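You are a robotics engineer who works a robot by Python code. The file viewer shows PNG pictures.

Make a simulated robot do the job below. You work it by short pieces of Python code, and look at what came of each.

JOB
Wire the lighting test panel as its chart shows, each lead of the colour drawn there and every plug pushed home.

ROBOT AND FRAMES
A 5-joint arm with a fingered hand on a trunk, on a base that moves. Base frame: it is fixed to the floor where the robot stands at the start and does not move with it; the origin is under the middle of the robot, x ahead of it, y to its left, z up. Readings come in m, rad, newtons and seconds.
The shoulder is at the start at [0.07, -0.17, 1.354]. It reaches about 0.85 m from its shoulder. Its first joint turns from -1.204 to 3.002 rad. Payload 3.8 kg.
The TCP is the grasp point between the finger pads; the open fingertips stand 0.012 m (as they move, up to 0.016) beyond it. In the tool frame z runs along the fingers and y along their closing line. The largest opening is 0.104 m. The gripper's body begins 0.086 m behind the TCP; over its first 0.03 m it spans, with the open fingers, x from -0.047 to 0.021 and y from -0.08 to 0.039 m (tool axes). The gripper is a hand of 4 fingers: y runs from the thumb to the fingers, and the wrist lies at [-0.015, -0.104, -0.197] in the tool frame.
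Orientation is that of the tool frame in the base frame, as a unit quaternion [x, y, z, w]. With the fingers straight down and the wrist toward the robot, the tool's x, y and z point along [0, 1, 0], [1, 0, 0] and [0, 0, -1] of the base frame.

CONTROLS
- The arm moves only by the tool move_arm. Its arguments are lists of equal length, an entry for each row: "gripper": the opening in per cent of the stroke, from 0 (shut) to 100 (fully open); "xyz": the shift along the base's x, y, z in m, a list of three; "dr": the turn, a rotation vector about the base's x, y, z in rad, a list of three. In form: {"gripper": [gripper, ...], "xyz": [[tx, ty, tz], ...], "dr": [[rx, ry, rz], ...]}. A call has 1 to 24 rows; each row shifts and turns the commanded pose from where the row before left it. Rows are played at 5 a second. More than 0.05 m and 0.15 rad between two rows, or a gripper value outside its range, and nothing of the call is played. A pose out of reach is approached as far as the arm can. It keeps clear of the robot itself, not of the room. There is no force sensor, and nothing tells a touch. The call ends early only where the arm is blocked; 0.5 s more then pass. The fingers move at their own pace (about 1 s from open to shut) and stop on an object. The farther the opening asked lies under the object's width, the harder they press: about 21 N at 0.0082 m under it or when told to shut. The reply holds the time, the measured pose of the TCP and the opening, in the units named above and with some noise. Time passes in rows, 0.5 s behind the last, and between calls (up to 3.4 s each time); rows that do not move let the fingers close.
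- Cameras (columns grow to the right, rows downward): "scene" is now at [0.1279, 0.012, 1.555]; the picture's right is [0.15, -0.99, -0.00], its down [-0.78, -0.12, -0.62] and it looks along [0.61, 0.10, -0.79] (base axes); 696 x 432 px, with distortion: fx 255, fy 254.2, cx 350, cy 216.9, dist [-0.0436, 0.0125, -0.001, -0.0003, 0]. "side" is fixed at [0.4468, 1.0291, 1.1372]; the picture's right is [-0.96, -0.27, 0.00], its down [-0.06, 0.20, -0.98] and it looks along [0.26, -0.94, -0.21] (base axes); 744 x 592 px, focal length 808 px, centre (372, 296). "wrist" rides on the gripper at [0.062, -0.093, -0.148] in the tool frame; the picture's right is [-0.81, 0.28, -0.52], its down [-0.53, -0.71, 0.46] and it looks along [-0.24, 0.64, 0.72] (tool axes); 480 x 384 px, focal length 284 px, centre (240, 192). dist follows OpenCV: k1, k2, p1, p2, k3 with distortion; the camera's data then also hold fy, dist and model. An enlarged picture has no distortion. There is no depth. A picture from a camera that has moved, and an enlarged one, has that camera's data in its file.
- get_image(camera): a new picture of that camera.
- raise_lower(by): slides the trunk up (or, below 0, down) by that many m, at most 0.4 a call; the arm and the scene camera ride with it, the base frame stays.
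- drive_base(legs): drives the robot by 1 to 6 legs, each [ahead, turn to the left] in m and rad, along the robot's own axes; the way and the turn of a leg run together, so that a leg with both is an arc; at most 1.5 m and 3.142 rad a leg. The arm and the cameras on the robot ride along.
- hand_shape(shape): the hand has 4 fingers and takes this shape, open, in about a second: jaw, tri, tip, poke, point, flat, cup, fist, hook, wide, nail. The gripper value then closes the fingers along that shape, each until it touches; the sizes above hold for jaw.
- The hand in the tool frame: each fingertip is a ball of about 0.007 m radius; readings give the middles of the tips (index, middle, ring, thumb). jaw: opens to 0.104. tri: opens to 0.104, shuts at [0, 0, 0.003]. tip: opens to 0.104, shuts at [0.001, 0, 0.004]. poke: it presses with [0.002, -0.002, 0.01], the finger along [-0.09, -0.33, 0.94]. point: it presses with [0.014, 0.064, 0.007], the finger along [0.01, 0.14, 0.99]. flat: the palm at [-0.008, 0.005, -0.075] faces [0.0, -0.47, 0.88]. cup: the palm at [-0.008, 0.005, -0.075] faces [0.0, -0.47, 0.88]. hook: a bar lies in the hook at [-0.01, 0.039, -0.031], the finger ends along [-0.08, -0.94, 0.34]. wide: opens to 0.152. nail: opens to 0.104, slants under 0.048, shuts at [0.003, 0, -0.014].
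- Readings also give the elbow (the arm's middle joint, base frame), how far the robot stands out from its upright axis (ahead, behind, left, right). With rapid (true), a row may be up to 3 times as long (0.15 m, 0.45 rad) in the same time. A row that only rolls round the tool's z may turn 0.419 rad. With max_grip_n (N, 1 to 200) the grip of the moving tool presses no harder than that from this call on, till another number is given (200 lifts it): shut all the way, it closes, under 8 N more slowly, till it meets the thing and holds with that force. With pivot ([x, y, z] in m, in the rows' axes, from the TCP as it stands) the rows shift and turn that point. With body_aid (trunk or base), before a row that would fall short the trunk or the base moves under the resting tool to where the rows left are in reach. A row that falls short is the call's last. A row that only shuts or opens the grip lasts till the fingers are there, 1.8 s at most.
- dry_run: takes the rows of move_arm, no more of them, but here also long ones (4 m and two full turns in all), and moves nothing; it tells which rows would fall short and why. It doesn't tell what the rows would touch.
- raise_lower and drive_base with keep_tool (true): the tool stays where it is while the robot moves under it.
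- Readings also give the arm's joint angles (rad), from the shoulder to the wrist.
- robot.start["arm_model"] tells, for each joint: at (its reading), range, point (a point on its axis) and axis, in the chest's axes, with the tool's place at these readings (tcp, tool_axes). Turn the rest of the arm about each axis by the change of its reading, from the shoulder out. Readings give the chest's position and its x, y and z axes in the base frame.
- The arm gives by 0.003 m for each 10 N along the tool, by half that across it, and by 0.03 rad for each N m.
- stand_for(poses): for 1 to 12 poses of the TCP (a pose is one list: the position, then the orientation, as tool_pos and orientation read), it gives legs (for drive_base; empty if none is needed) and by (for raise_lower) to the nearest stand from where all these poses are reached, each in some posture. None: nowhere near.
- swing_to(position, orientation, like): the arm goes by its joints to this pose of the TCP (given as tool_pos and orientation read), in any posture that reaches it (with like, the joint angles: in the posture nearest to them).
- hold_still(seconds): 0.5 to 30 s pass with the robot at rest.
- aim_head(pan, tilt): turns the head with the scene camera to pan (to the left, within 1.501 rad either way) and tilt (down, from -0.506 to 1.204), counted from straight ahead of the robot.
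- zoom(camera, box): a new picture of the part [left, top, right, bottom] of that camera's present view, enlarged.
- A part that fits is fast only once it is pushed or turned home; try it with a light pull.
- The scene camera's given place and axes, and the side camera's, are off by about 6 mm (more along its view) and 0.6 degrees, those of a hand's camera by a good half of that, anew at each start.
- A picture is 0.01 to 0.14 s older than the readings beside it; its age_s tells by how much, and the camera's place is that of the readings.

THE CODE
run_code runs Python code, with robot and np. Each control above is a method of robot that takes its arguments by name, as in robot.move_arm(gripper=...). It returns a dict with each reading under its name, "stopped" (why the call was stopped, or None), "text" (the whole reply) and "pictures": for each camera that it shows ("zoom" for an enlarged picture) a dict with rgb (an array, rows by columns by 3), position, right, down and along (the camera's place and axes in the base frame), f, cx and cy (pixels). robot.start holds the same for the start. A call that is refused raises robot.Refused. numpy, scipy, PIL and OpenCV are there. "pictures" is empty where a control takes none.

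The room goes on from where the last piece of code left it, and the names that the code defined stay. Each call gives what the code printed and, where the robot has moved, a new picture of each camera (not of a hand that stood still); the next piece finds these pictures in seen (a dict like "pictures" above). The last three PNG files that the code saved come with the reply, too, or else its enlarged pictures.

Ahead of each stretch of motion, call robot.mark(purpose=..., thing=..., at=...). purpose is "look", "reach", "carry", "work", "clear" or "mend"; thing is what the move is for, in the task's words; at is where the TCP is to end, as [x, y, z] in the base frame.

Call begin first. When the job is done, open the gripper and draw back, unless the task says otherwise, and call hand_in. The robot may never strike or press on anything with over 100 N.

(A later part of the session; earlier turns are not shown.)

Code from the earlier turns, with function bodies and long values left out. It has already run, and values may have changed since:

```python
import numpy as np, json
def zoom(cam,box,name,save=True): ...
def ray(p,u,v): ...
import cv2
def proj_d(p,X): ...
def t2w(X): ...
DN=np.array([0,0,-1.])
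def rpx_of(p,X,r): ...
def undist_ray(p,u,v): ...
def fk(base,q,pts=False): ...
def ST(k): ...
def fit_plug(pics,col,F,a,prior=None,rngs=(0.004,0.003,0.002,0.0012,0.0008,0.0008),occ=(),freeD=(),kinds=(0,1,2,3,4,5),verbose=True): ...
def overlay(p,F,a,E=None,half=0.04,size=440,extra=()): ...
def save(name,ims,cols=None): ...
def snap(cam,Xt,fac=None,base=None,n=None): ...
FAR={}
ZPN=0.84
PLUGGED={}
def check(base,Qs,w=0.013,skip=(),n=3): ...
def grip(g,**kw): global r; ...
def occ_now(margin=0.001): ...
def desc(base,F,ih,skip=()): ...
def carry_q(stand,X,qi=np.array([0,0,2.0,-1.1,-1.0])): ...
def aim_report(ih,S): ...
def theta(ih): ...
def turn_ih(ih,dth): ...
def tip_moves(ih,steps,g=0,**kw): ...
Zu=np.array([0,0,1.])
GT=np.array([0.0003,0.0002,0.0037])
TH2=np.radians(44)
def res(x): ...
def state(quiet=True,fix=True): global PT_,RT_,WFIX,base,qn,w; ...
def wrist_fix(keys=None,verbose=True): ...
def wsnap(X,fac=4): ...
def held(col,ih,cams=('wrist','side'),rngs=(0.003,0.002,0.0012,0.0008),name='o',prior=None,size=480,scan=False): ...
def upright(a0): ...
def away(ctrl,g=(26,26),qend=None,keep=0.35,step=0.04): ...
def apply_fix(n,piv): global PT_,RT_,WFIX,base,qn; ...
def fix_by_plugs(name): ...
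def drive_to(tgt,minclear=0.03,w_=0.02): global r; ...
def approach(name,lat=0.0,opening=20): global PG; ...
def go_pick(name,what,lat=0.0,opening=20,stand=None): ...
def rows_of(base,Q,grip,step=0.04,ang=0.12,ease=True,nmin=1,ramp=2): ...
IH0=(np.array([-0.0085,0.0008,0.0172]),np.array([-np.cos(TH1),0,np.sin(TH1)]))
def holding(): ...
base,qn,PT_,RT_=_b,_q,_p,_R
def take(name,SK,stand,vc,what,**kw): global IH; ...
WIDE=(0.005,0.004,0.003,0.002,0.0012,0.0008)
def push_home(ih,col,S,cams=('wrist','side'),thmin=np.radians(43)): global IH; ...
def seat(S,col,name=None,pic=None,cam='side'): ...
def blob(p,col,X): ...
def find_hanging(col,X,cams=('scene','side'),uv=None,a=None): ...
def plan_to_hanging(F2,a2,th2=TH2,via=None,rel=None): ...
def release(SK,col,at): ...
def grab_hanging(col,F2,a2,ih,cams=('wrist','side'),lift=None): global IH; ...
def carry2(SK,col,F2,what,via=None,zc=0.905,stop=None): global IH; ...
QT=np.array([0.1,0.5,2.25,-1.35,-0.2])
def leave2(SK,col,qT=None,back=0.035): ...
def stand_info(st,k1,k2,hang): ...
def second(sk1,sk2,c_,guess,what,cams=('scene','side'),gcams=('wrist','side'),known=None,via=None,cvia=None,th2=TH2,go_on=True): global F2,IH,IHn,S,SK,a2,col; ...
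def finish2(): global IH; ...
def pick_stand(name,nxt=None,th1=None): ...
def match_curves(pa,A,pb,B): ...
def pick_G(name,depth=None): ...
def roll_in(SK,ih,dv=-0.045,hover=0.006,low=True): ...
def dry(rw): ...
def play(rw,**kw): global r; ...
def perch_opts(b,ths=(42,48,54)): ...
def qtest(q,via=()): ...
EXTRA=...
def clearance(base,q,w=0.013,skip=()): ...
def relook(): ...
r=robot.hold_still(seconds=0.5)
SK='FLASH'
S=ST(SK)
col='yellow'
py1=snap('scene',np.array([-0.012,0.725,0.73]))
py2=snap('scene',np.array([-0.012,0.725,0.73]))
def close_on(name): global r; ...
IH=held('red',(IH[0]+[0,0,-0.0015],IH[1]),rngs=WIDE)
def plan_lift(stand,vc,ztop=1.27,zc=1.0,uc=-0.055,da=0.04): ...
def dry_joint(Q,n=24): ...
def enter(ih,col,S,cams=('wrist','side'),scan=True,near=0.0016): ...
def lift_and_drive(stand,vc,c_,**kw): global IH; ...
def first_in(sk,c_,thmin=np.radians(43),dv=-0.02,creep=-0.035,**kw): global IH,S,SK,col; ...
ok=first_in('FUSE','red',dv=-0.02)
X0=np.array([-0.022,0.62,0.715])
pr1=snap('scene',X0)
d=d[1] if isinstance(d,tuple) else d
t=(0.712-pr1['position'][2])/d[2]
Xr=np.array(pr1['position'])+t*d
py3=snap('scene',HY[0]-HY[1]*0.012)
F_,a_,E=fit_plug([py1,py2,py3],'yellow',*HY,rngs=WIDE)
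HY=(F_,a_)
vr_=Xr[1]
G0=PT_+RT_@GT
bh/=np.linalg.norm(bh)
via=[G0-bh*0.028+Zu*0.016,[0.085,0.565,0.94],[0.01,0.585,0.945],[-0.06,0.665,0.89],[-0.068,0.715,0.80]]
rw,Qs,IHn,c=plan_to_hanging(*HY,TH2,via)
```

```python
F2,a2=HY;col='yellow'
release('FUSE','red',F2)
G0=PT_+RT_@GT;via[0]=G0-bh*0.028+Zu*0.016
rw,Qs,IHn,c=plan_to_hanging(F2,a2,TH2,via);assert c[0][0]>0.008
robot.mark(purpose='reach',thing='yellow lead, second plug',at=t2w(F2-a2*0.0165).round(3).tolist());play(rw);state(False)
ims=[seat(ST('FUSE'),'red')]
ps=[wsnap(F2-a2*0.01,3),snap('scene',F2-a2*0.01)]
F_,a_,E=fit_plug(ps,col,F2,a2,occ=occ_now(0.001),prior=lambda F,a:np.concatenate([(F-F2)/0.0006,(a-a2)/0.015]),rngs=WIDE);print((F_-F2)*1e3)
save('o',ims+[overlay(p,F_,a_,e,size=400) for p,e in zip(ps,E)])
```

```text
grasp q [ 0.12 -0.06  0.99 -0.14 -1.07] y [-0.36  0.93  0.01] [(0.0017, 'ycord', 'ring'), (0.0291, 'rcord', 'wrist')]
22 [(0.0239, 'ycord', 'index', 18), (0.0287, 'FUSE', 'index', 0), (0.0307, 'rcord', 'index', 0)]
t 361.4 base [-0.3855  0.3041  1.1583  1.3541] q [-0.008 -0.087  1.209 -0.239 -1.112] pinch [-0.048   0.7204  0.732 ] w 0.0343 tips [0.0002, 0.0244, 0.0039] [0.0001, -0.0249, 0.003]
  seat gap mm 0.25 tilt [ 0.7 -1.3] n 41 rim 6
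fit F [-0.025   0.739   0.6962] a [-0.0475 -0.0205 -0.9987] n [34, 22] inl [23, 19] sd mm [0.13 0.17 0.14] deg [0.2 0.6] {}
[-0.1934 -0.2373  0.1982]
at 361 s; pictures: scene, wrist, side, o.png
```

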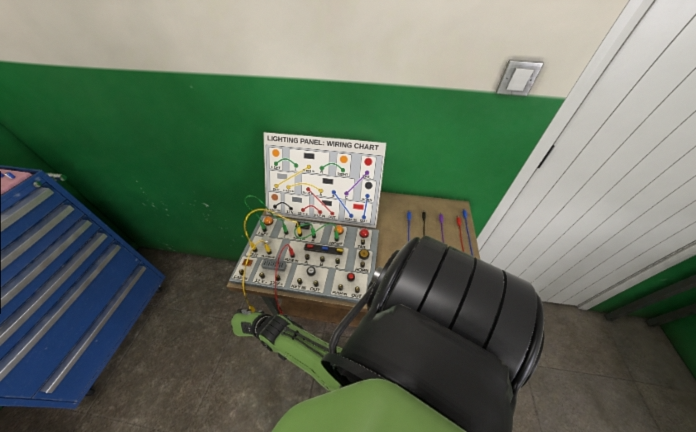

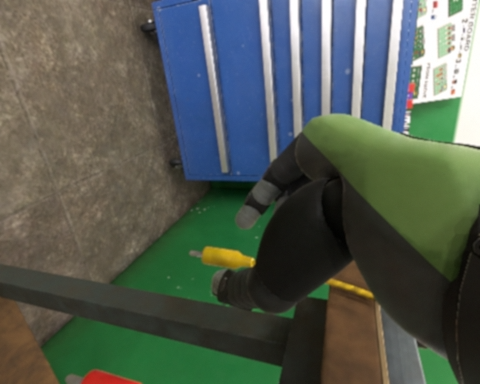

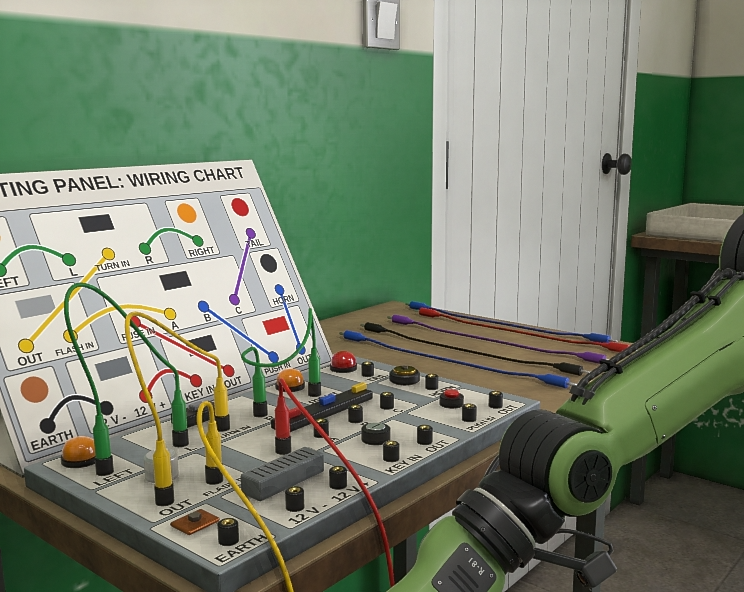

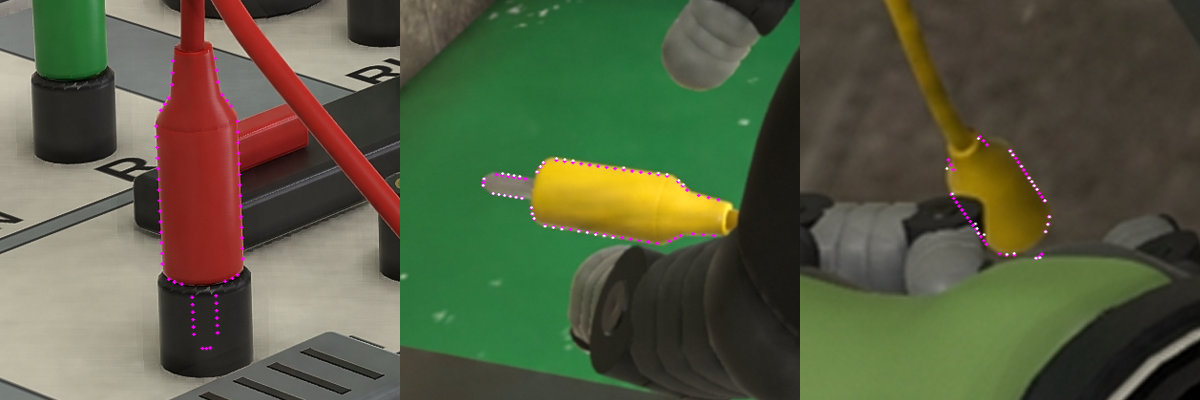

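```python
EXTRA.pop('ycord')
F2,a2=grab_hanging(col,F_,a_,IHn,('wrist','scene'));at=IH[1]+[0,-0.04-IH[1][1],0];IH=(IH[0]+[0,-0.001,0],at/np.linalg.norm(at));print(r['width'],r['fingertips'][0],r['fingertips'][3])
SK='A';S=ST(SK);carry2(SK,col,F2,'yellow lead, second plug to A',[[0.012,0.655,0.912],[0.05,0.59,0.905],[0.09,0.574,0.895]]);IH=held(col,IH,rngs=WIDE);aim_report(IH,S)
```

```text
fit F [-0.025   0.739   0.6961] a [-0.05   -0.0164 -0.9986] n [30, 24] inl [23, 22] sd mm [0.13 0.16 0.13] deg [0.2 0.5] {}
  moved mm [ 0.1  0.  -0.1]
  [(0.0292, 'rcord', 'wrist', 5), (0.0295, 'table', 'ring', 5), (0.0516, 'panel', 'wrist', 5)]
  err mm [-0.7 -0.3  0.7]
0.005 [0.001, 0.0078, 0.0037] [0.0001, -0.013, 0.003]
  carry 17 [(0.0145, 'table', 'thumb', 3), (0.0158, 'rcord', 'index', 15), (0.0165, 'FUSE', 'index', 15)] b 12
  wrist fix mm [ 0.6  0.4 -0.6] ['A', 'B', 'KEY', 'OUTK'] rms 0.09
t 367.8 base [-0.3837  0.3046  1.1586  1.3542] q [-0.339  0.544  1.927 -0.623 -0.39 ] pinch [0.1245 0.5704 0.8888] w 0.0042 tips [0.0008, 0.0089, 0.0039] [-0.002, -0.0116, 0.0026]
  n [37, 26] in hand: F [ 0.0098 -0.0053  0.0146] a [ 0.6689 -0.2651  0.6945] theta 46.1 depth mm 15.9 off mm [-0.3  0.2  0.3]
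tip - socket mm [ 2.32 -6.36  7.16] tilt deg [  3.8 -12.5]
at 368 s; pictures: scene, wrist, side, o1.png, o.png
```

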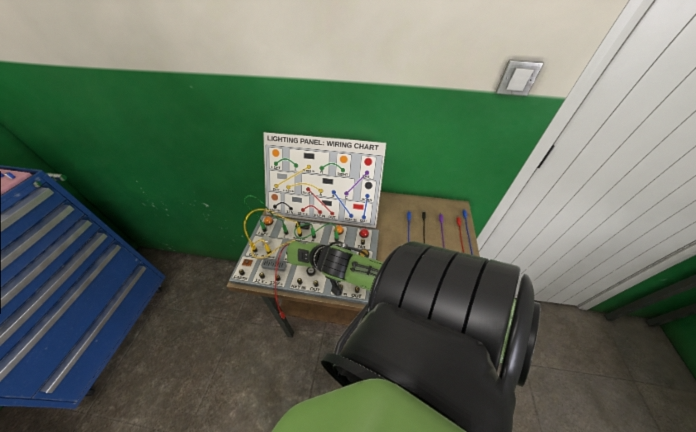

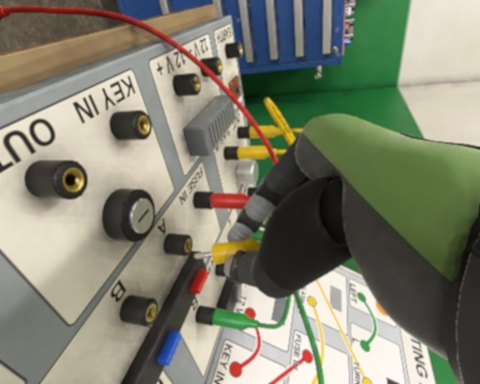

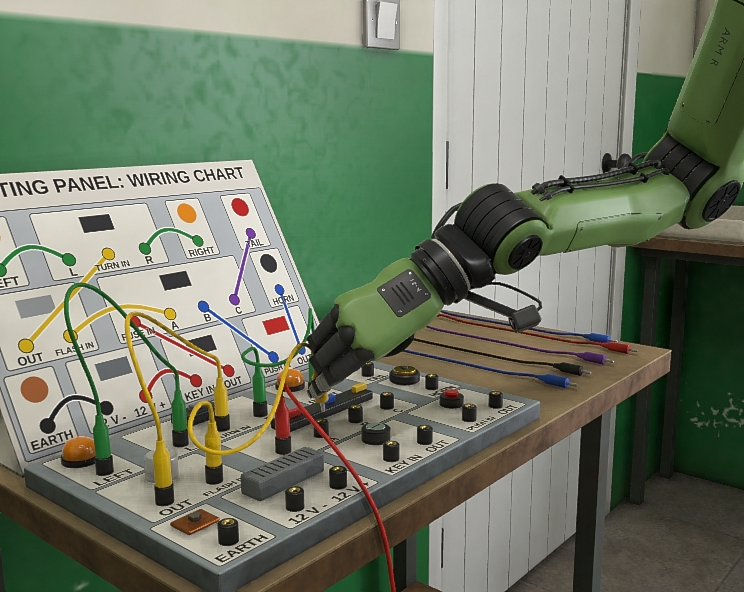

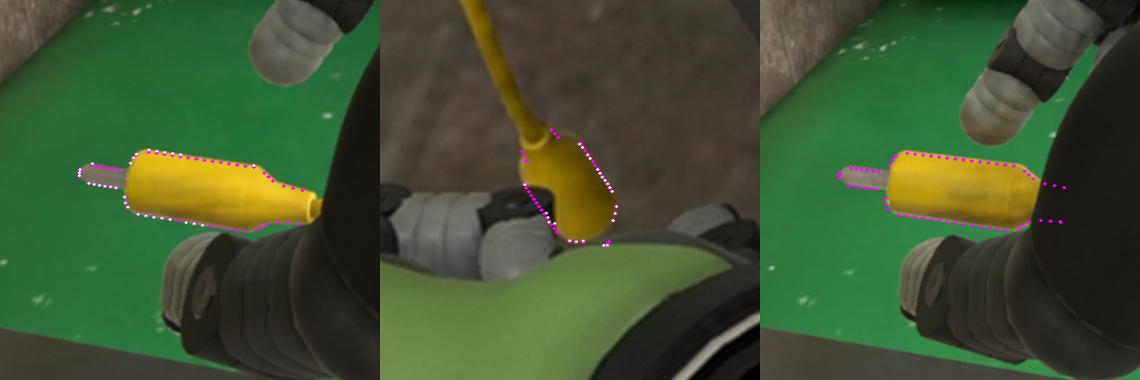

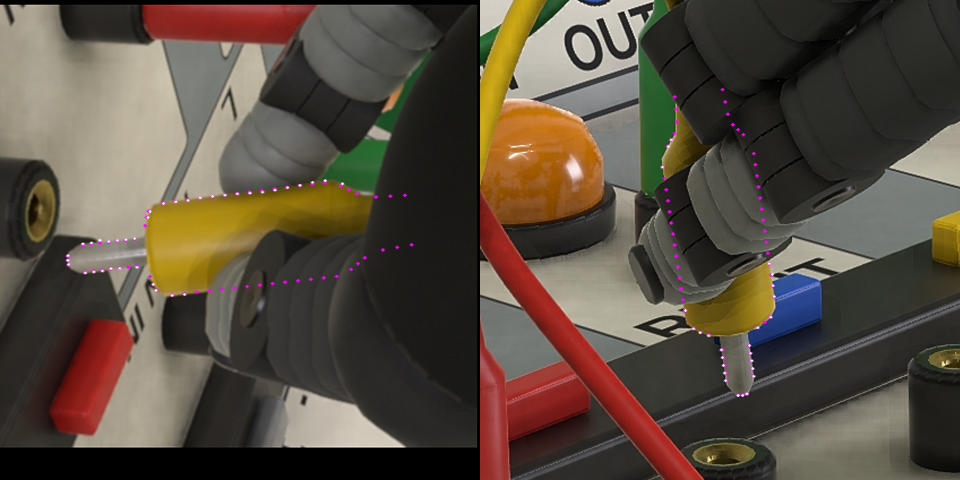

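```python
ok=finish2();print(ok)
```

```text
n [37, 26] in hand: F [ 0.0099 -0.0053  0.0149] a [ 0.6678 -0.2677  0.6946] theta 46.1 depth mm 16.1 off mm [-0.3  0.4  0.4]
tip - socket mm [ 2.39 -6.4   7.18] tilt deg [  3.8 -12.6]
  clear [(0.0171, 'FUSE', 'index', 1), (0.0193, 'rcord', 'index', 0)]
Traceback (most recent call last):
  File "code73", line 4, in finish2
    state();IH,ok=enter(IH,col,S,scan=False)
                  ~~~~~^^^^^^^^^^^^^^^^^^^^^
  File "code110", line 34, in enter
    ih=tip_moves(ih,[(S+Zu*min(T[2]-S[2],0.004),a1,0),(S+Zu*0.003,a1,0)]);ih=held(col,ih,cams,rngs=(0.002,0.0012,0.0008));ims+=held.ims;T=aim_report(ih,S);a1=RT_@ih[1];h0=min(T[2]-S[2],0.002)
  File "code45", line 12, in tip_moves
    print('  clear',check(base,Q[1:],skip=(SK,),n=2));play(rw,**kw);state();pp,Rp=PR[-1]
                                                      ~~~~^^^^^^^^^
  File "code79", line 16, in play
    r=robot.move_arm(**part,**kw)
Refused: row 1 steps farther than a row can; nothing moved
at 368 s; pictures: scene, wrist, side, o.png
```

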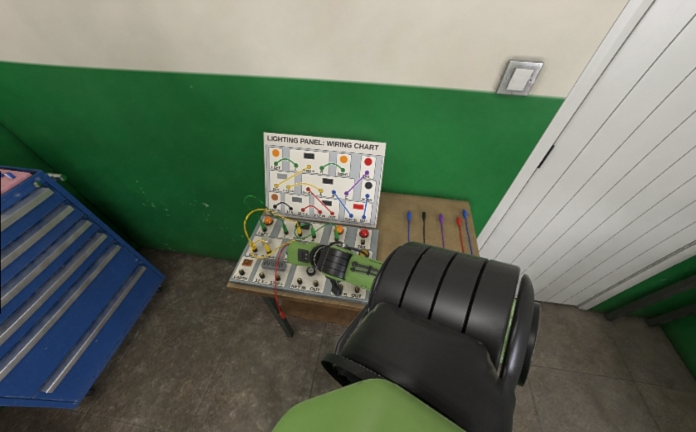

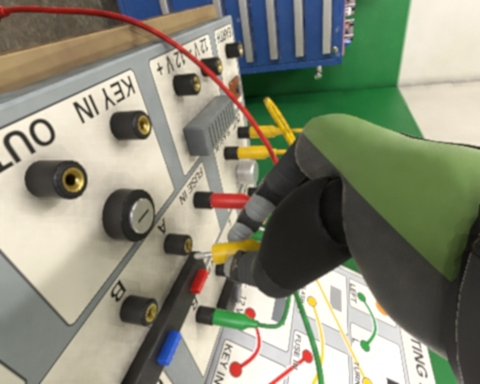

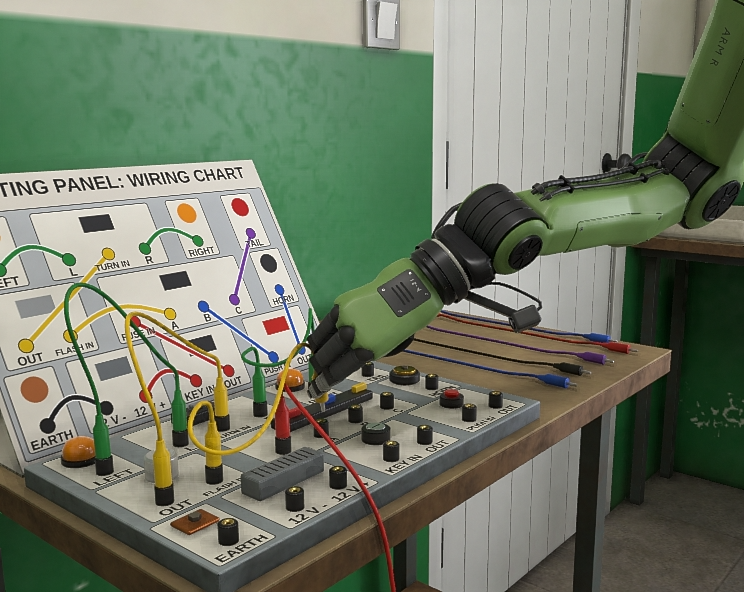

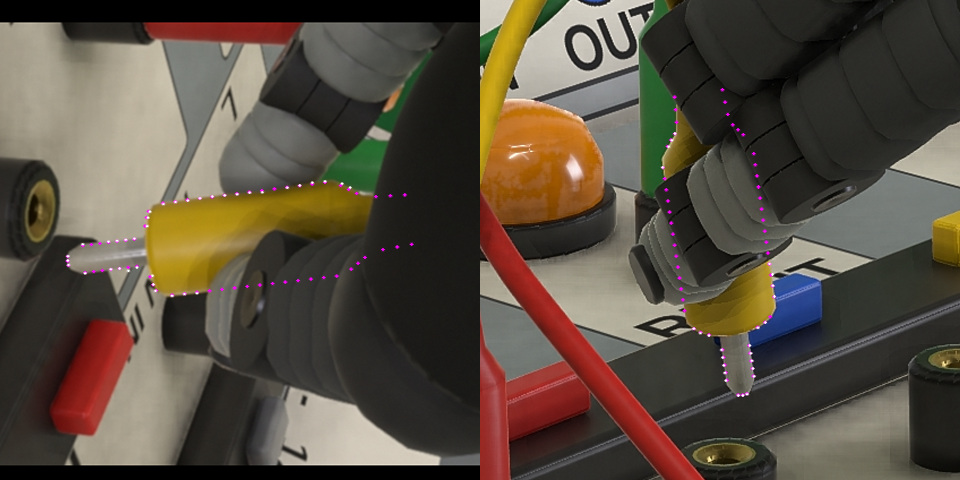

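```python
def enter(ih,col,S,cams=('wrist','side'),scan=True,near=0.0016,fix=0.75):
    ims=[]
    ih=held(col,ih,cams,scan=scan);ims+=held.ims;T=aim_report(ih,S);a0=RT_@ih[1]
    if np.linalg.norm((T-S)[:2])>0.011 or not 0.0003<T[2]-S[2]<0.014 or min(held.n)<10: print('NOT ENTERED');return ih,False
    a1=a0+(DN-a0)*(fix if theta(ih)>0.6 else 0.2);h0=min(T[2]-S[2],0.0025);far_=np.linalg.norm((T-S)[:2])>near or np.linalg.norm(a1-a0)>0.07
    if far_:
        n=max(1,int(np.ceil(np.linalg.norm(a1-a0)/0.08)));T1=S+Zu*min(T[2]-S[2],0.004)
        ih=tip_moves(ih,[(T+(T1-T)*f,a0+(a1-a0)*f,0) for f in np.arange(1,n+1)/n]+[(S+Zu*0.003,a1,0)]);ih=held(col,ih,cams,rngs=(0.002,0.0012,0.0008));ims+=held.ims;T=aim_report(ih,S);a1=RT_@ih[1];h0=min(T[2]-S[2],0.002)
        if np.linalg.norm((T-S)[:2])>0.005 or T[2]-S[2]<0.0002: save('o',ims,2);print('NOT ENTERED');return ih,False
    ih=tip_moves(ih,[(S+Zu*h0,a1,0),(S+Zu*min(h0,0.001),a1,0),(S-Zu*0.0015,a1,0),(S-Zu*0.0045,a1,0)])
    ih=held(col,ih,cams,rngs=(0.002,0.0012,0.0008));ims+=held.ims;T=aim_report(ih,S);save('o',[cv2.resize(i,(380,380),interpolation=cv2.INTER_AREA) for i in ims[0::2]+ims[1::2]],len(ims)//2)
    ok=np.linalg.norm((T-S)[:2])<0.0016 and T[2]-S[2]<-0.0019
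    print('entered' if ok else 'NOT ENTERED');return ih,ok
ok=finish2();print(ok)
```

```text
n [36, 26] in hand: F [ 0.0099 -0.0053  0.0149] a [ 0.6704 -0.2656  0.6929] theta 45.9 depth mm 16.1 off mm [-0.3  0.3  0.4]
tip - socket mm [ 2.32 -6.39  7.16] tilt deg [  3.6 -12.6]
  clear [(0.0166, 'FUSE', 'index', 0), (0.0181, 'rcord', 'mid', 0)]
  t 369.1 off plan mm [ 0.49 -0.13  0.58] mrad [ 3.7 -2.4  5.4] tips [0.0014, 0.0075, 0.0036] [-0.0049, -0.0125, 0.0023]
  n [36, 35] in hand: F [ 0.009  -0.006   0.0147] a [ 0.6385 -0.3248  0.6978] theta 47.5 depth mm 16.2 off mm [0.4 1.8 0.5]
tip - socket mm [ 1.8  -1.41  4.22] tilt deg [ 3.3 -6.1]
  clear [(0.0171, 'FUSE', 'index', 0), (0.0193, 'rcord', 'index', 0)]
  t 370.2 off plan mm [-0.21  0.56  0.71] mrad [-1.  -1.4 -2.5] tips [0.0014, 0.0075, 0.0036] [-0.0066, -0.012, 0.0021]
  n [34, 30] in hand: F [ 0.0085 -0.0062  0.0143] a [ 0.6376 -0.3428  0.6899] theta 47.3 depth mm 16.3 off mm [0.7 1.7 0.2]
tip - socket mm [-0.1  -0.01 -3.13] tilt deg [ 3.3 -7.2]
entered
  clear [(0.0092, 'B', 'thumb', 3), (0.014, 'panel', 'thumb', 3)]
  t 371.5 off plan mm [-0.72  1.57  3.  ] mrad [ 1.8 -7.   5.4] tips [0.0017, 0.009, 0.0042] [-0.0068, -0.0108, 0.0017]
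  n [25, 25] in hand: F [ 0.0072 -0.0056  0.0139] a [ 0.6186 -0.3666  0.6949] theta 48.3 depth mm 15.4 off mm [0.2 0.9 0.3]
tip - socket mm [  0.14  -0.17 -10.85] tilt deg [ 1.7 -1.1]
  clear [(0.0078, 'B', 'thumb', 3), (0.0121, 'panel', 'thumb', 3)]
  t 372.5 off plan mm [-0.51  1.22  2.53] mrad [ 4.2 -0.3  1.7] tips [0.0006, 0.0091, 0.0036] [-0.0068, -0.0108, 0.0017]
  spring mm [ 1.  -4.1 -7.4]
  seat gap mm -0.01 tilt [0.7 0.3] n 24 rim 5
  clear [(0.0146, 'B', 'thumb', 0), (0.0176, 'fuses', 'thumb', 0)]
  t 373.5 off plan mm [ 2.03 -4.37 -8.72] mrad [-9.6  6.4 -5.5] tips [0.0022, 0.0084, 0.0042] [-0.0051, -0.0122, 0.0024]
  spring mm [-1.5  0.   2. ]
  seat gap mm 0.29 tilt [0.6 0.7] n 25 rim 5
home True
True
at 373 s; pictures: scene, wrist, side, o.png, o1.png
```

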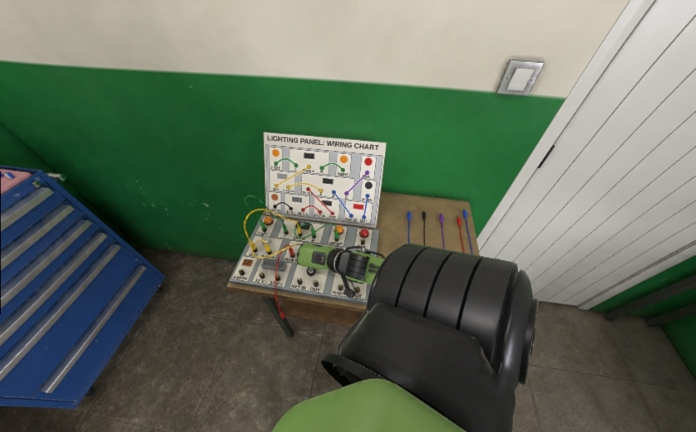

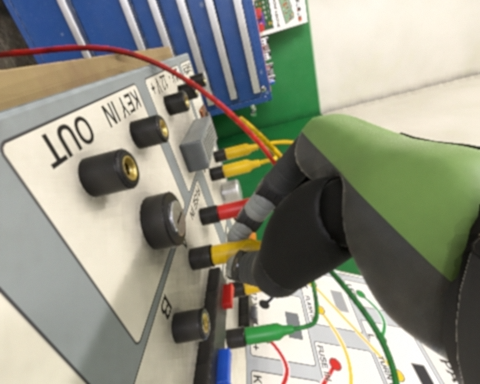

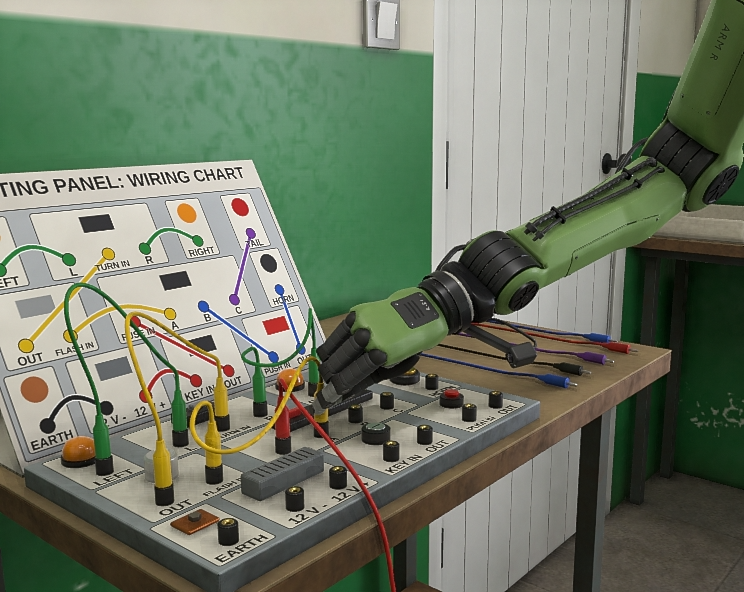

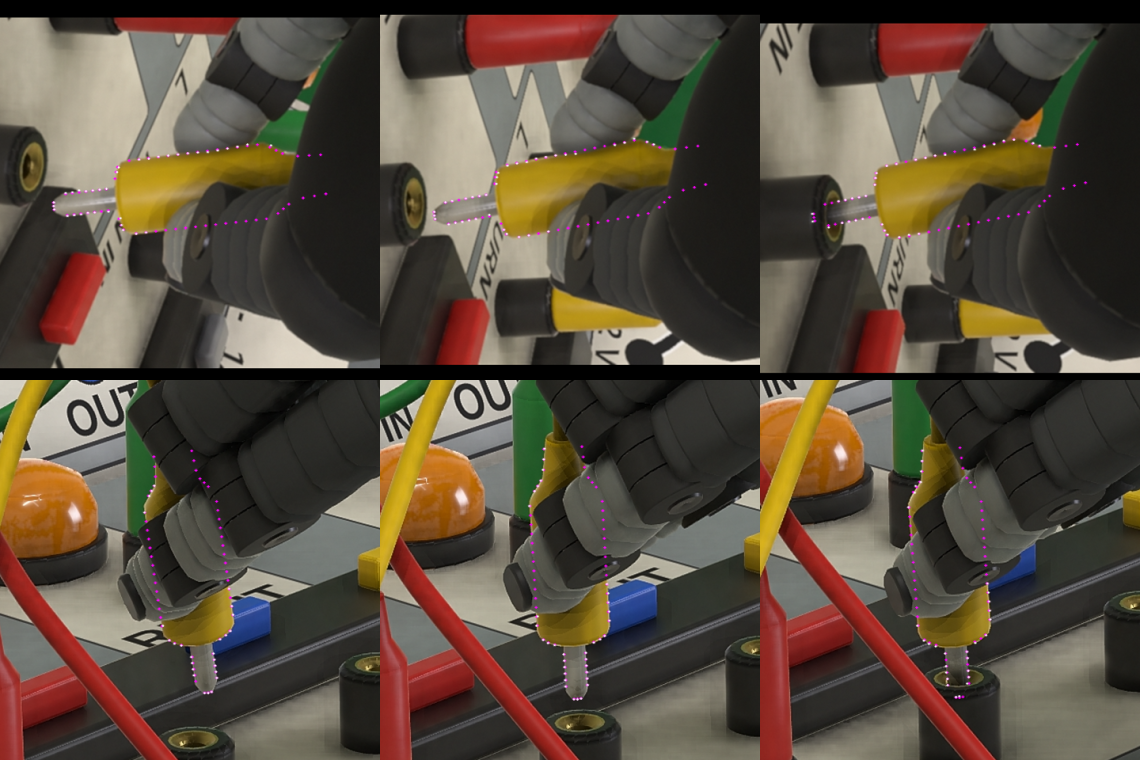

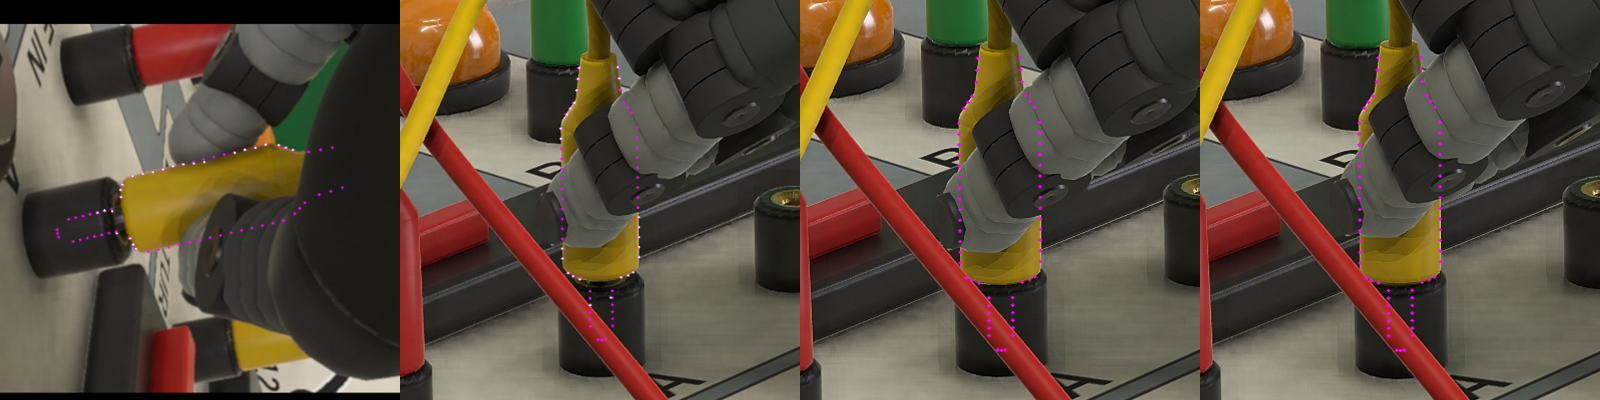

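```python
print(clearance(base,qn,0.027,skip=('A',))[:3],clearance(base,qn,0.022,skip=('A',))[:3])
def leave2(SK,col,qT=None,back=0.035,g=26,look=True):
    qT=QT if qT is None else qT;pT=fk(base,qT);pT=pT[0]+pT[1]@GT
    robot.mark(purpose='clear',thing=f'{col} plug in {SK}',at=t2w(pT).round(3).tolist());grip(g);state();PLUGGED[SK]=col
    G0=PT_+RT_@GT;bh=np.array([RT_[0,2],RT_[1,2],0]);bh/=np.linalg.norm(bh)
    m=G0-bh*0.075+Zu*0.1;m[1]=G0[1]+0.25*(pT[1]-G0[1]);m2=np.array([0.5*(m[0]+pT[0])-0.015,m[1]+0.5*(pT[1]-m[1]),pT[2]-0.035])
    rw,Qs=away([G0-bh*back+Zu*0.02,m,m2,pT],g=(g,26),qend=qT);play(rw);state()
    ims=[seat(ST(SK),col)];save('o1',ims);zoom('side',[20,230,540,560],'o2')
print(fk(base,QT)[0])
assert clearance(base,qn,0.023,skip=('A',))[0][0]>0.002
leave2('A','yellow',g=22)
```

```text
[(0.0091, 'B', 'thumb'), (0.0138, 'fuses', 'thumb'), (0.0152, 'panel', 'thumb')] [(0.0103, 'B', 'thumb'), (0.0145, 'fuses', 'thumb'), (0.016, 'panel', 'thumb')]
[0.1269 0.6462 1.0856]
11 [(0.0027, 'A', 'index', 1), (0.0108, 'B', 'thumb', 0), (0.014, 'fuses', 'thumb', 0)]
  seat gap mm 0.67 tilt [ 1.  -0.4] n 45 rim 6
at 378 s; pictures: scene, wrist, side, o1.png, o2.png
```

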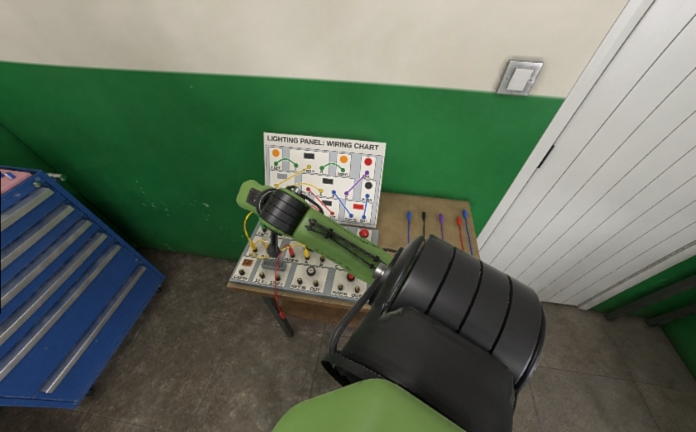

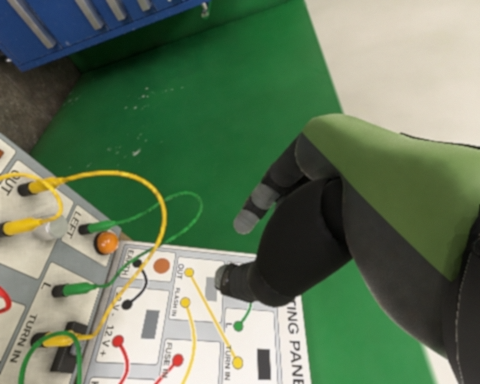

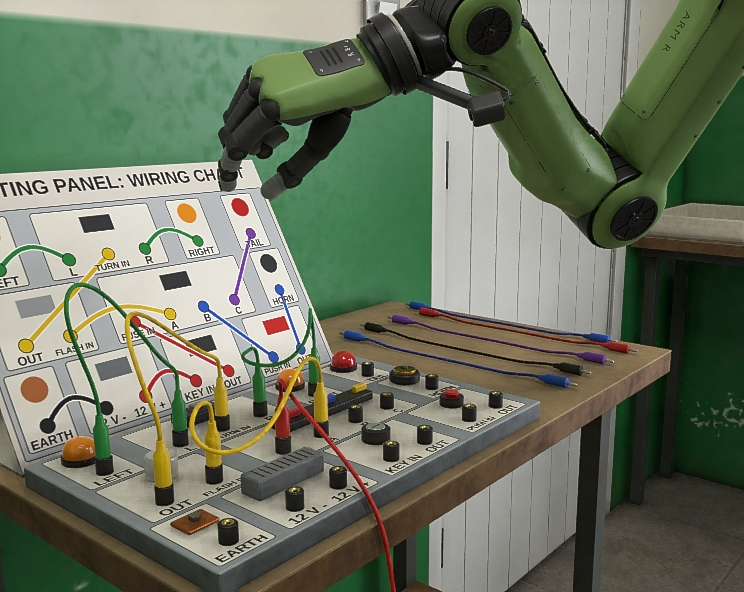

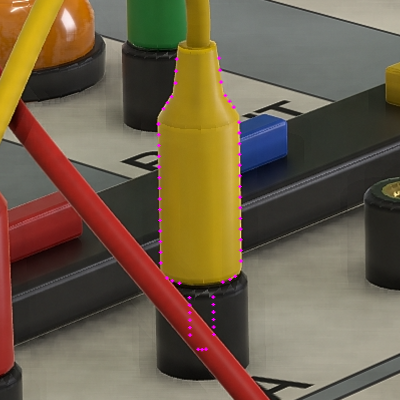

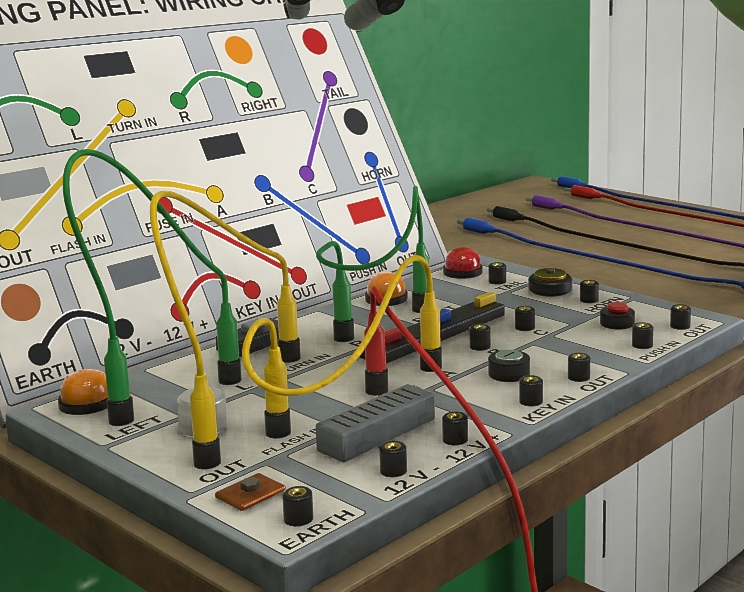

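```python
def seat_view(k,cam='side',size=520,half=0.016,dz=0.0):
    S=ST(k);p=wsnap(S,6) if cam=='wrist' else snap(cam,S+Zu*0.012,fac=6);im=p['rgb'].copy();uv=proj_d(p,S+Zu*dz);h=half*rpx_of(p,S,1);sc=size/(2*h)
    M=np.array([[sc,0,size/2-(uv[0]-0.5)*sc],[0,sc,size/2-(uv[1]-0.5)*sc]]);im=cv2.warpAffine(im,M,(size,size),flags=cv2.INTER_CUBIC)
    im=np.clip((im/255.)**0.6*255,0,255).astype(np.uint8)
    for z,rad,c in ((0,0.0064,(255,0,255)),(ZPN-S[2],0.0072,(0,255,255))):
        for t in np.linspace(0,2*np.pi,28,endpoint=False):
            x=M@[*(np.array(proj_d(p,S+[rad*np.cos(t),rad*np.sin(t),z]))-0.5),1];cv2.circle(im,(int(round(x[0])),int(round(x[1]))),1,c,-1)
    cv2.putText(im,k,(5,25),0,0.8,(255,255,255),2);return im
save('o',[seat_view(k,size=480,half=0.02) for k in ('A','FUSE','FLASH','TURN','R','OUTF')],3)
for k in ('A','FUSE','FLASH','TURN','R','OUTF','L','LEFT','RIGHT'): print(k,end='');seat(ST(k),PLUGGED[k])
```

```text
A  seat gap mm 0.73 tilt [ 1.1 -0.6] n 44 rim 5
FUSE  seat gap mm 0.27 tilt [ 0.8 -1.4] n 37 rim 6
FLASH  seat gap mm 0.29 tilt [ 1.1 -0.4] n 40 rim 6
TURN  seat gap mm 0.18 tilt [ 0.1 -0.3] n 42 rim 6
R  seat gap mm 0.42 tilt [-1.  -0.2] n 44 rim 5
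OUTF  seat gap mm 0.15 tilt [ 0.1 -1.1] n 45 rim 6
L  seat gap mm 0.53 tilt [ 1.5 -0.4] n 43 rim 6
LEFT  seat gap mm 0.08 tilt [-0.6 -0.9] n 44 rim 6
RIGHT  seat gap mm 0.43 tilt [0.2 0.5] n 30 rim 4
at 378 s; pictures: o.png
```

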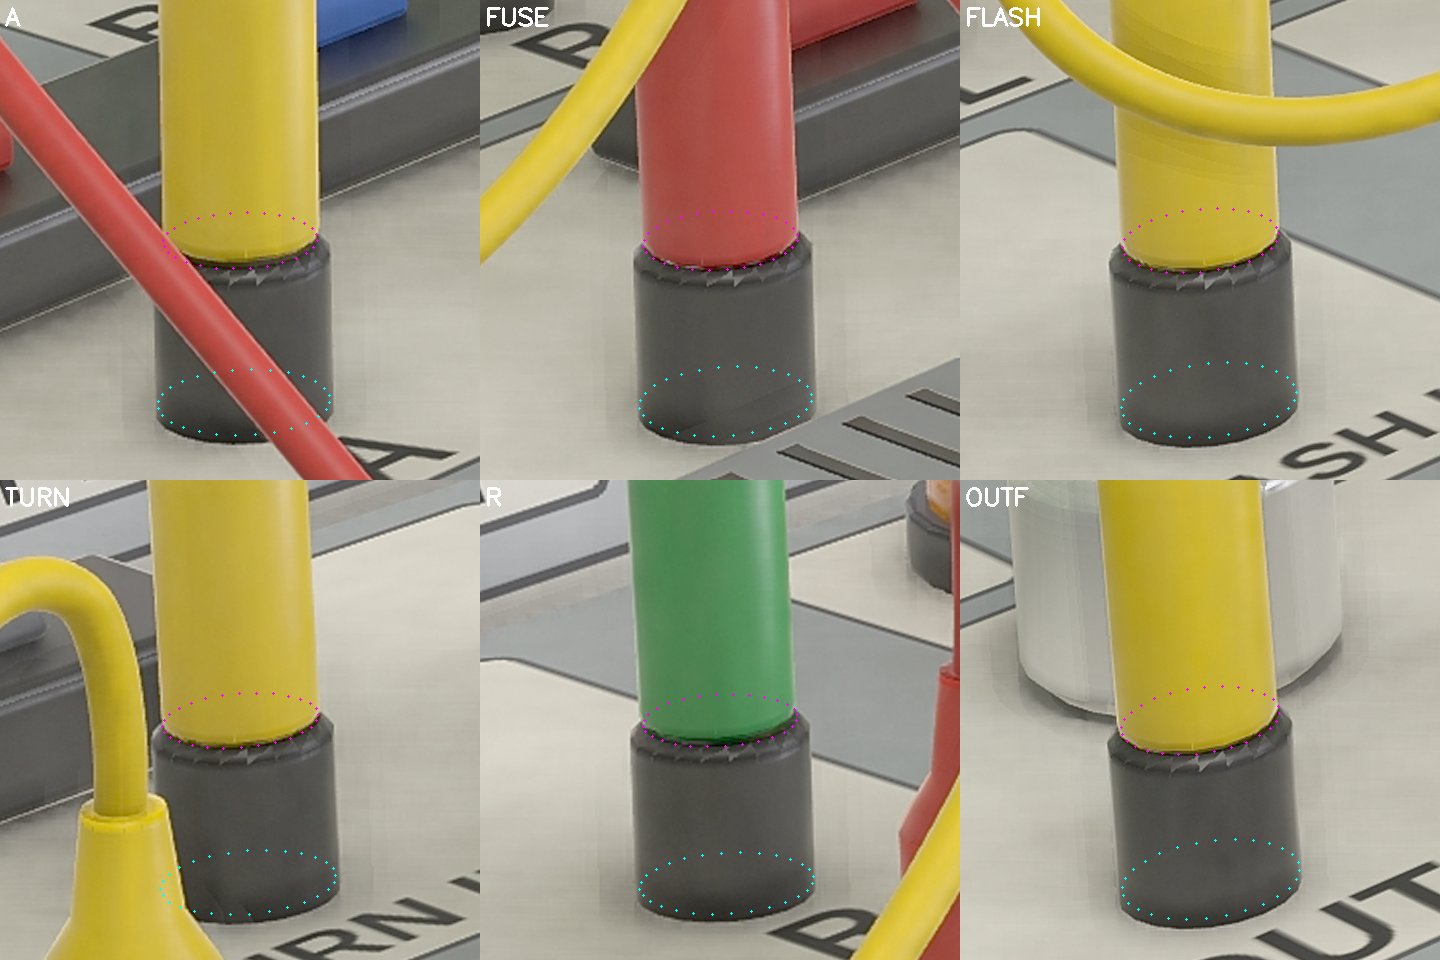

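```python
STAND=np.array([-0.385,0.21,np.radians(66),base[3]])
for cv,ps in ((0.19,66),(0.21,66),(0.25,60),(0.29,54)):
    st=np.array([-0.385 if ps>62 else -0.40,cv,np.radians(ps),base[3]]);print(st.round(3),desc(st,ST('B'),IH0,('B',)),carry_q(st,np.array([-0.055,0.515,1.0])).round(2))
st=pick_stand('blu1',STAND);print(st)
go_pick('blu1','blue lead for B to PUSH IN',stand=st);print('A',end='');_=seat(ST('A'),'yellow')
```

```text
[-0.385  0.19   1.152  1.354] b98 q[-0.2  0.5  1.7 -0.7  1.6] (0.0105, 'fuses', 'index') see-9/20 [-0.23 -0.09  2.42 -1.24 -1.02]
[-0.385  0.21   1.152  1.354] b98 q[-0.2  0.5  1.7 -0.6  1.6] (0.0105, 'fuses', 'index') see-8/20 [-0.29 -0.06  2.47 -1.24 -1.01]
[-0.4    0.25   1.047  1.354] b93 q[-0.2  0.5  1.8 -0.7  1.6] (0.0106, 'fuses', 'index') see-8/19 [-0.24 -0.1   2.49 -1.41 -0.98]
[-0.4    0.29   0.942  1.354] b90 q[-0.2  0.4  1.8 -0.7  1.5] (0.0107, 'fuses', 'index') see-9/18 [-0.11 -0.13  2.49 -1.74 -0.9 ]
(array([-0.4   ,  0.1418,  1.2566,  1.3543]), array([-0.3058,  0.9267,  0.8787,  0.204 ,  0.0506]))
legs [[-0.024, 0.366], [-0.114, 0.0], [-0.024, -0.268]] max base u -0.386 hand u -0.042 0.101 clear (0.1552, 'rcord', 'thumb')
  landed [-0.3998  0.1419  1.2552  1.3539] wanted [-0.4     0.1418  1.2566  1.3543] None
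  theta 48.0 yaw 0.0 tilt 0.0
  17 [(0.0132, 'blu1', 'index', 16), (0.0209, 'table', 'thumb', 16), (0.0287, 'blk', 'thumb', 16)]
hand is off its reading by [-0.4  0.9  0.8] mm [0.2 0.  0.1] mrad; rms mm 0.18 [34, 33]
t 385.9 base [-0.3996  0.1408  1.2554  1.3538] q [-0.309  0.929  0.887  0.201  0.054] pinch [0.3714 0.2411 0.8291] w 0.0188 tips [0.0013, 0.0183, 0.0038] [0.0001, -0.019, 0.0041]
hand is off its reading by [-0.1  0.5  0.2] mm [ 0.1 -0.   0.1] mrad; rms mm 0.12 [28, 30]
  pinch - aim mm [-0.3  0.3  0.7]
A  seat gap mm 0.68 tilt [ 1.  -0.5] n 42 rim 4
at 386 s; pictures: scene, wrist, side, o.png
```

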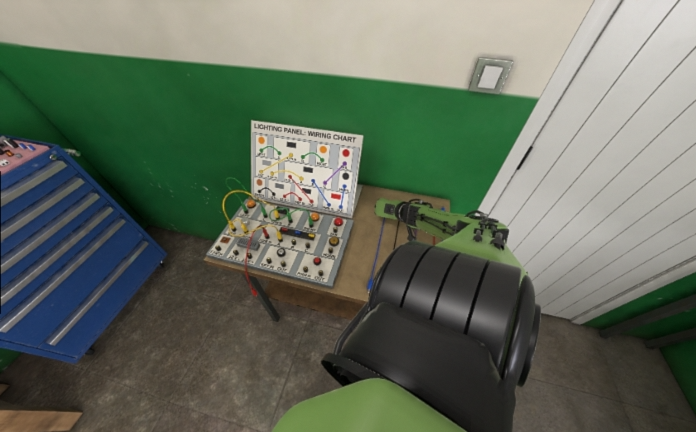

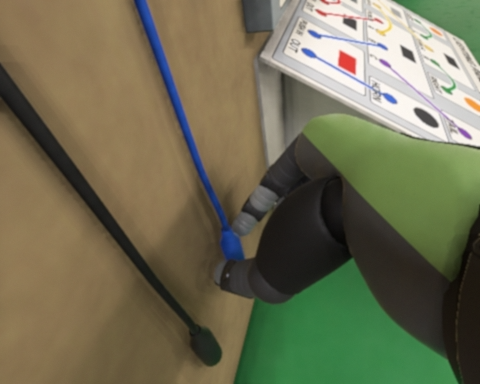

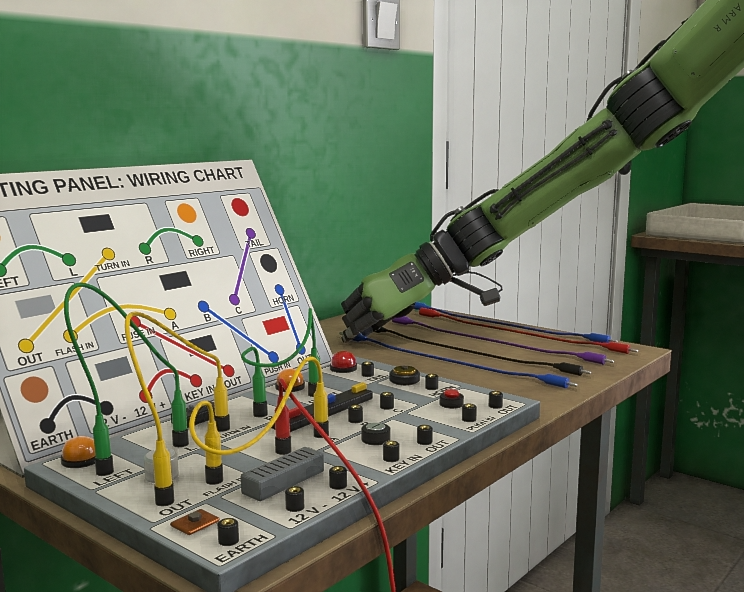

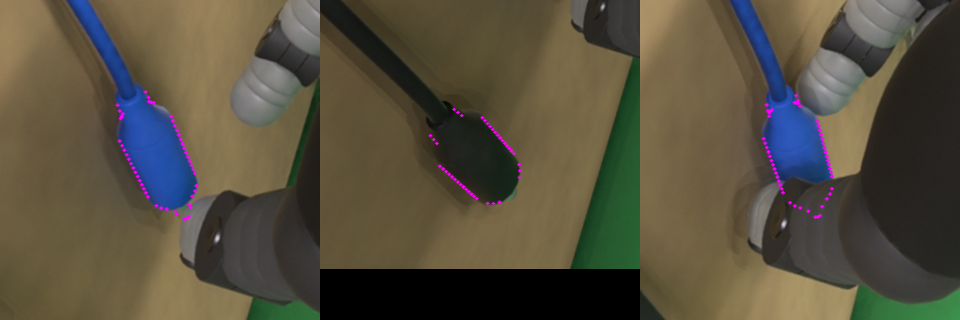

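```python
print(desc(base,ST('B'),IH0,('B',)),[carry_q(base,np.array([u,v,1.0])).round(2) for u,v in ((-0.055,0.515),(-0.04,0.50),(-0.03,0.49))])
for stand,vc,uc in ((base,0.50,-0.04),(np.array([-0.385,0.19,np.radians(66),base[3]]),0.505,-0.045)):
    A,B,Q=plan_lift(stand,vc,uc=uc,da=0.03)
    for q in Q[24::8]:
        p,R=fk(base,q);print((p+R@GT).round(3),(p+R@GT-0.045*(R@IH0[1]))[:2].round(3),q.round(2))
```

```text
b99 q[-0.1  0.5  1.6 -0.7  1.7] (0.0105, 'fuses', 'index') see-10/20 [array([-0.17,  0.07,  2.33, -1.17, -1.  ]), array([-0.2 ,  0.14,  2.35, -1.17, -0.97]), array([-0.22,  0.19,  2.36, -1.18, -0.95])]
lift rows 14 23 qc [-0.2   0.14  2.35 -1.17 -0.97] [(0.0385, 'blu1', 'index', 0), (0.0492, 'table', 'index', 0), (0.0536, 'chart', 'index', 2)] q range [-0.64  0.14  0.89 -1.88 -1.11] [0.09 1.51 2.38 0.2  0.67]
[0.326 0.237 1.087] [0.296 0.264] [-0.55  1.44  1.89 -1.6   0.59]
[0.311 0.248 1.171] [0.285 0.274] [-0.41  1.49  1.99 -1.85  0.39]
[0.292 0.296 1.238] [0.264 0.318] [-0.22  1.51  2.12 -1.87  0.18]
[0.262 0.369 1.264] [0.227 0.382] [-0.06  1.43  2.24 -1.69  0.  ]
[0.219 0.445 1.271] [0.182 0.445] [ 0.05  1.29  2.32 -1.43 -0.22]
[0.159 0.509 1.276] [0.126 0.498] [ 0.09  1.11  2.36 -1.16 -0.5 ]
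[0.085 0.559 1.269] [0.06  0.541] [ 0.07  0.85  2.37 -0.84 -0.79]
[0.016 0.574 1.227] [-0.009  0.557] [-0.03  0.52  2.37 -0.6  -1.  ]
[-0.021  0.563  1.151] [-0.053  0.545] [-0.15  0.24  2.37 -0.59 -1.1 ]
[-0.038  0.535  1.07 ] [-0.075  0.514] [-0.23  0.14  2.38 -0.82 -1.08]
lift rows 14 25 qc [-0.25 -0.04  2.44 -1.22 -1.01] [(0.0371, 'blu1', 'index', 0), (0.0478, 'table', 'index', 0), (0.0533, 'chart', 'mid', 2)] q range [-0.64 -0.12  0.89 -1.88 -1.26] [0.18 1.49 2.44 0.2  0.66]
[0.324 0.237 1.104] [0.295 0.264] [-0.52  1.44  1.91 -1.66  0.54]
[0.308 0.258 1.191] [0.282 0.283] [-0.35  1.49  2.01 -1.86  0.3 ]
[0.283 0.318 1.25 ] [0.252 0.337] [-0.13  1.46  2.16 -1.83  0.07]
[0.247 0.4   1.267] [0.21  0.408] [ 0.05  1.31  2.27 -1.61 -0.16]
[0.195 0.477 1.271] [0.159 0.473] [ 0.15  1.1   2.33 -1.36 -0.45]
[0.125 0.54  1.276] [0.095 0.526] [ 0.18  0.84  2.37 -1.11 -0.8 ]
[0.043 0.585 1.269] [0.017 0.57 ] [ 0.16  0.48  2.37 -0.84 -1.11]
[-0.028  0.599  1.226] [-0.06   0.586] [ 0.05  0.07  2.37 -0.68 -1.25]
[-0.066  0.584  1.145] [-0.104  0.569] [-0.1  -0.12  2.37 -0.69 -1.22]
[-0.086  0.541  1.064] [-0.126  0.523] [-0.24 -0.12  2.41 -0.86 -1.12]
at 386 s; pictures: none, as the robot has not moved
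```

```python
ZLOW=0.0075
def lift_only(stand,vc,c_,drive=True,**kw):
    global IH
    A,B,Q=plan_lift(stand,vc,**kw);assert Q[:,1].min()>-0.14
    if len(B[1])>25:
        for st_,an_ in ((0.0495,0.142),(0.0499,0.149)):
            k=int(np.argmin(np.linalg.norm(Q-B[1][0],axis=1)));B=rows_of(base,Q[k:],0,step=st_,ang=an_,ramp=4)
            if len(B[1])<=25: break
    assert np.linalg.norm(B[0]['xyz'],axis=1).max()<0.05 and np.linalg.norm(B[0]['dr'],axis=1).max()<0.15
    play(A[0]);holding();play(B[0]);state();holding()
    if drive: drive_to(stand,w_=0.013);holding()
    IH=held(c_,IH,scan=True);print(r['width'],r['fingertips'][0],r['fingertips'][3])
IH=close_on('blu1');holding();IH=held('blue',(IH[0]*[1,0,1],IH[1]),name='o1');del FAR['blu1']
robot.mark(purpose='carry',thing='blue lead, first plug to B',at=t2w(ST('B')+[0,0,0.02]).round(3).tolist())
lift_only(base.copy(),0.51,'blue',drive=False,uc=-0.05,ztop=1.285,da=0.03)
```

```text
hand is off its reading by [0.  0.8 0.5] mm [-0.1 -0.1  0.1] mrad; rms mm 0.15 [21, 30]
  closed: width 0.0003 tips [0.0001 0.0114 0.0055] [ 0.0003 -0.0123  0.004 ] pinch-aim [0.5 0.7 1.2]
  spring mm [ 0.2 -2.2 -1.4]
  n [18, 27] in hand: F [-0.0096 -0.0002  0.0188] a [-0.6643 -0.0088  0.7474] theta 48.4 depth mm 17.0 off mm [1.5 0.4 1.3]
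lift rows 15 24 qc [-0.19  0.1   2.34 -1.17 -0.99] [(0.0459, 'table', 'index', 0), (0.0527, 'chart', 'mid', 2), (0.0534, 'blk', 'thumb', 0)] q range [-0.64  0.06  0.87 -1.88 -1.21] [0.14 1.53 2.38 0.21 0.67]
  n [9, 41] in hand: F [-0.0092 -0.0024  0.0178] a [-0.6985 -0.0956  0.7092] theta 45.4 depth mm 16.8 off mm [1.5 0.1 1.5]
0.0046 [0.0002, 0.01, 0.005] [0.0019, -0.0117, 0.0038]
at 396 s; pictures: scene, wrist, side, o1.png, o.png
```

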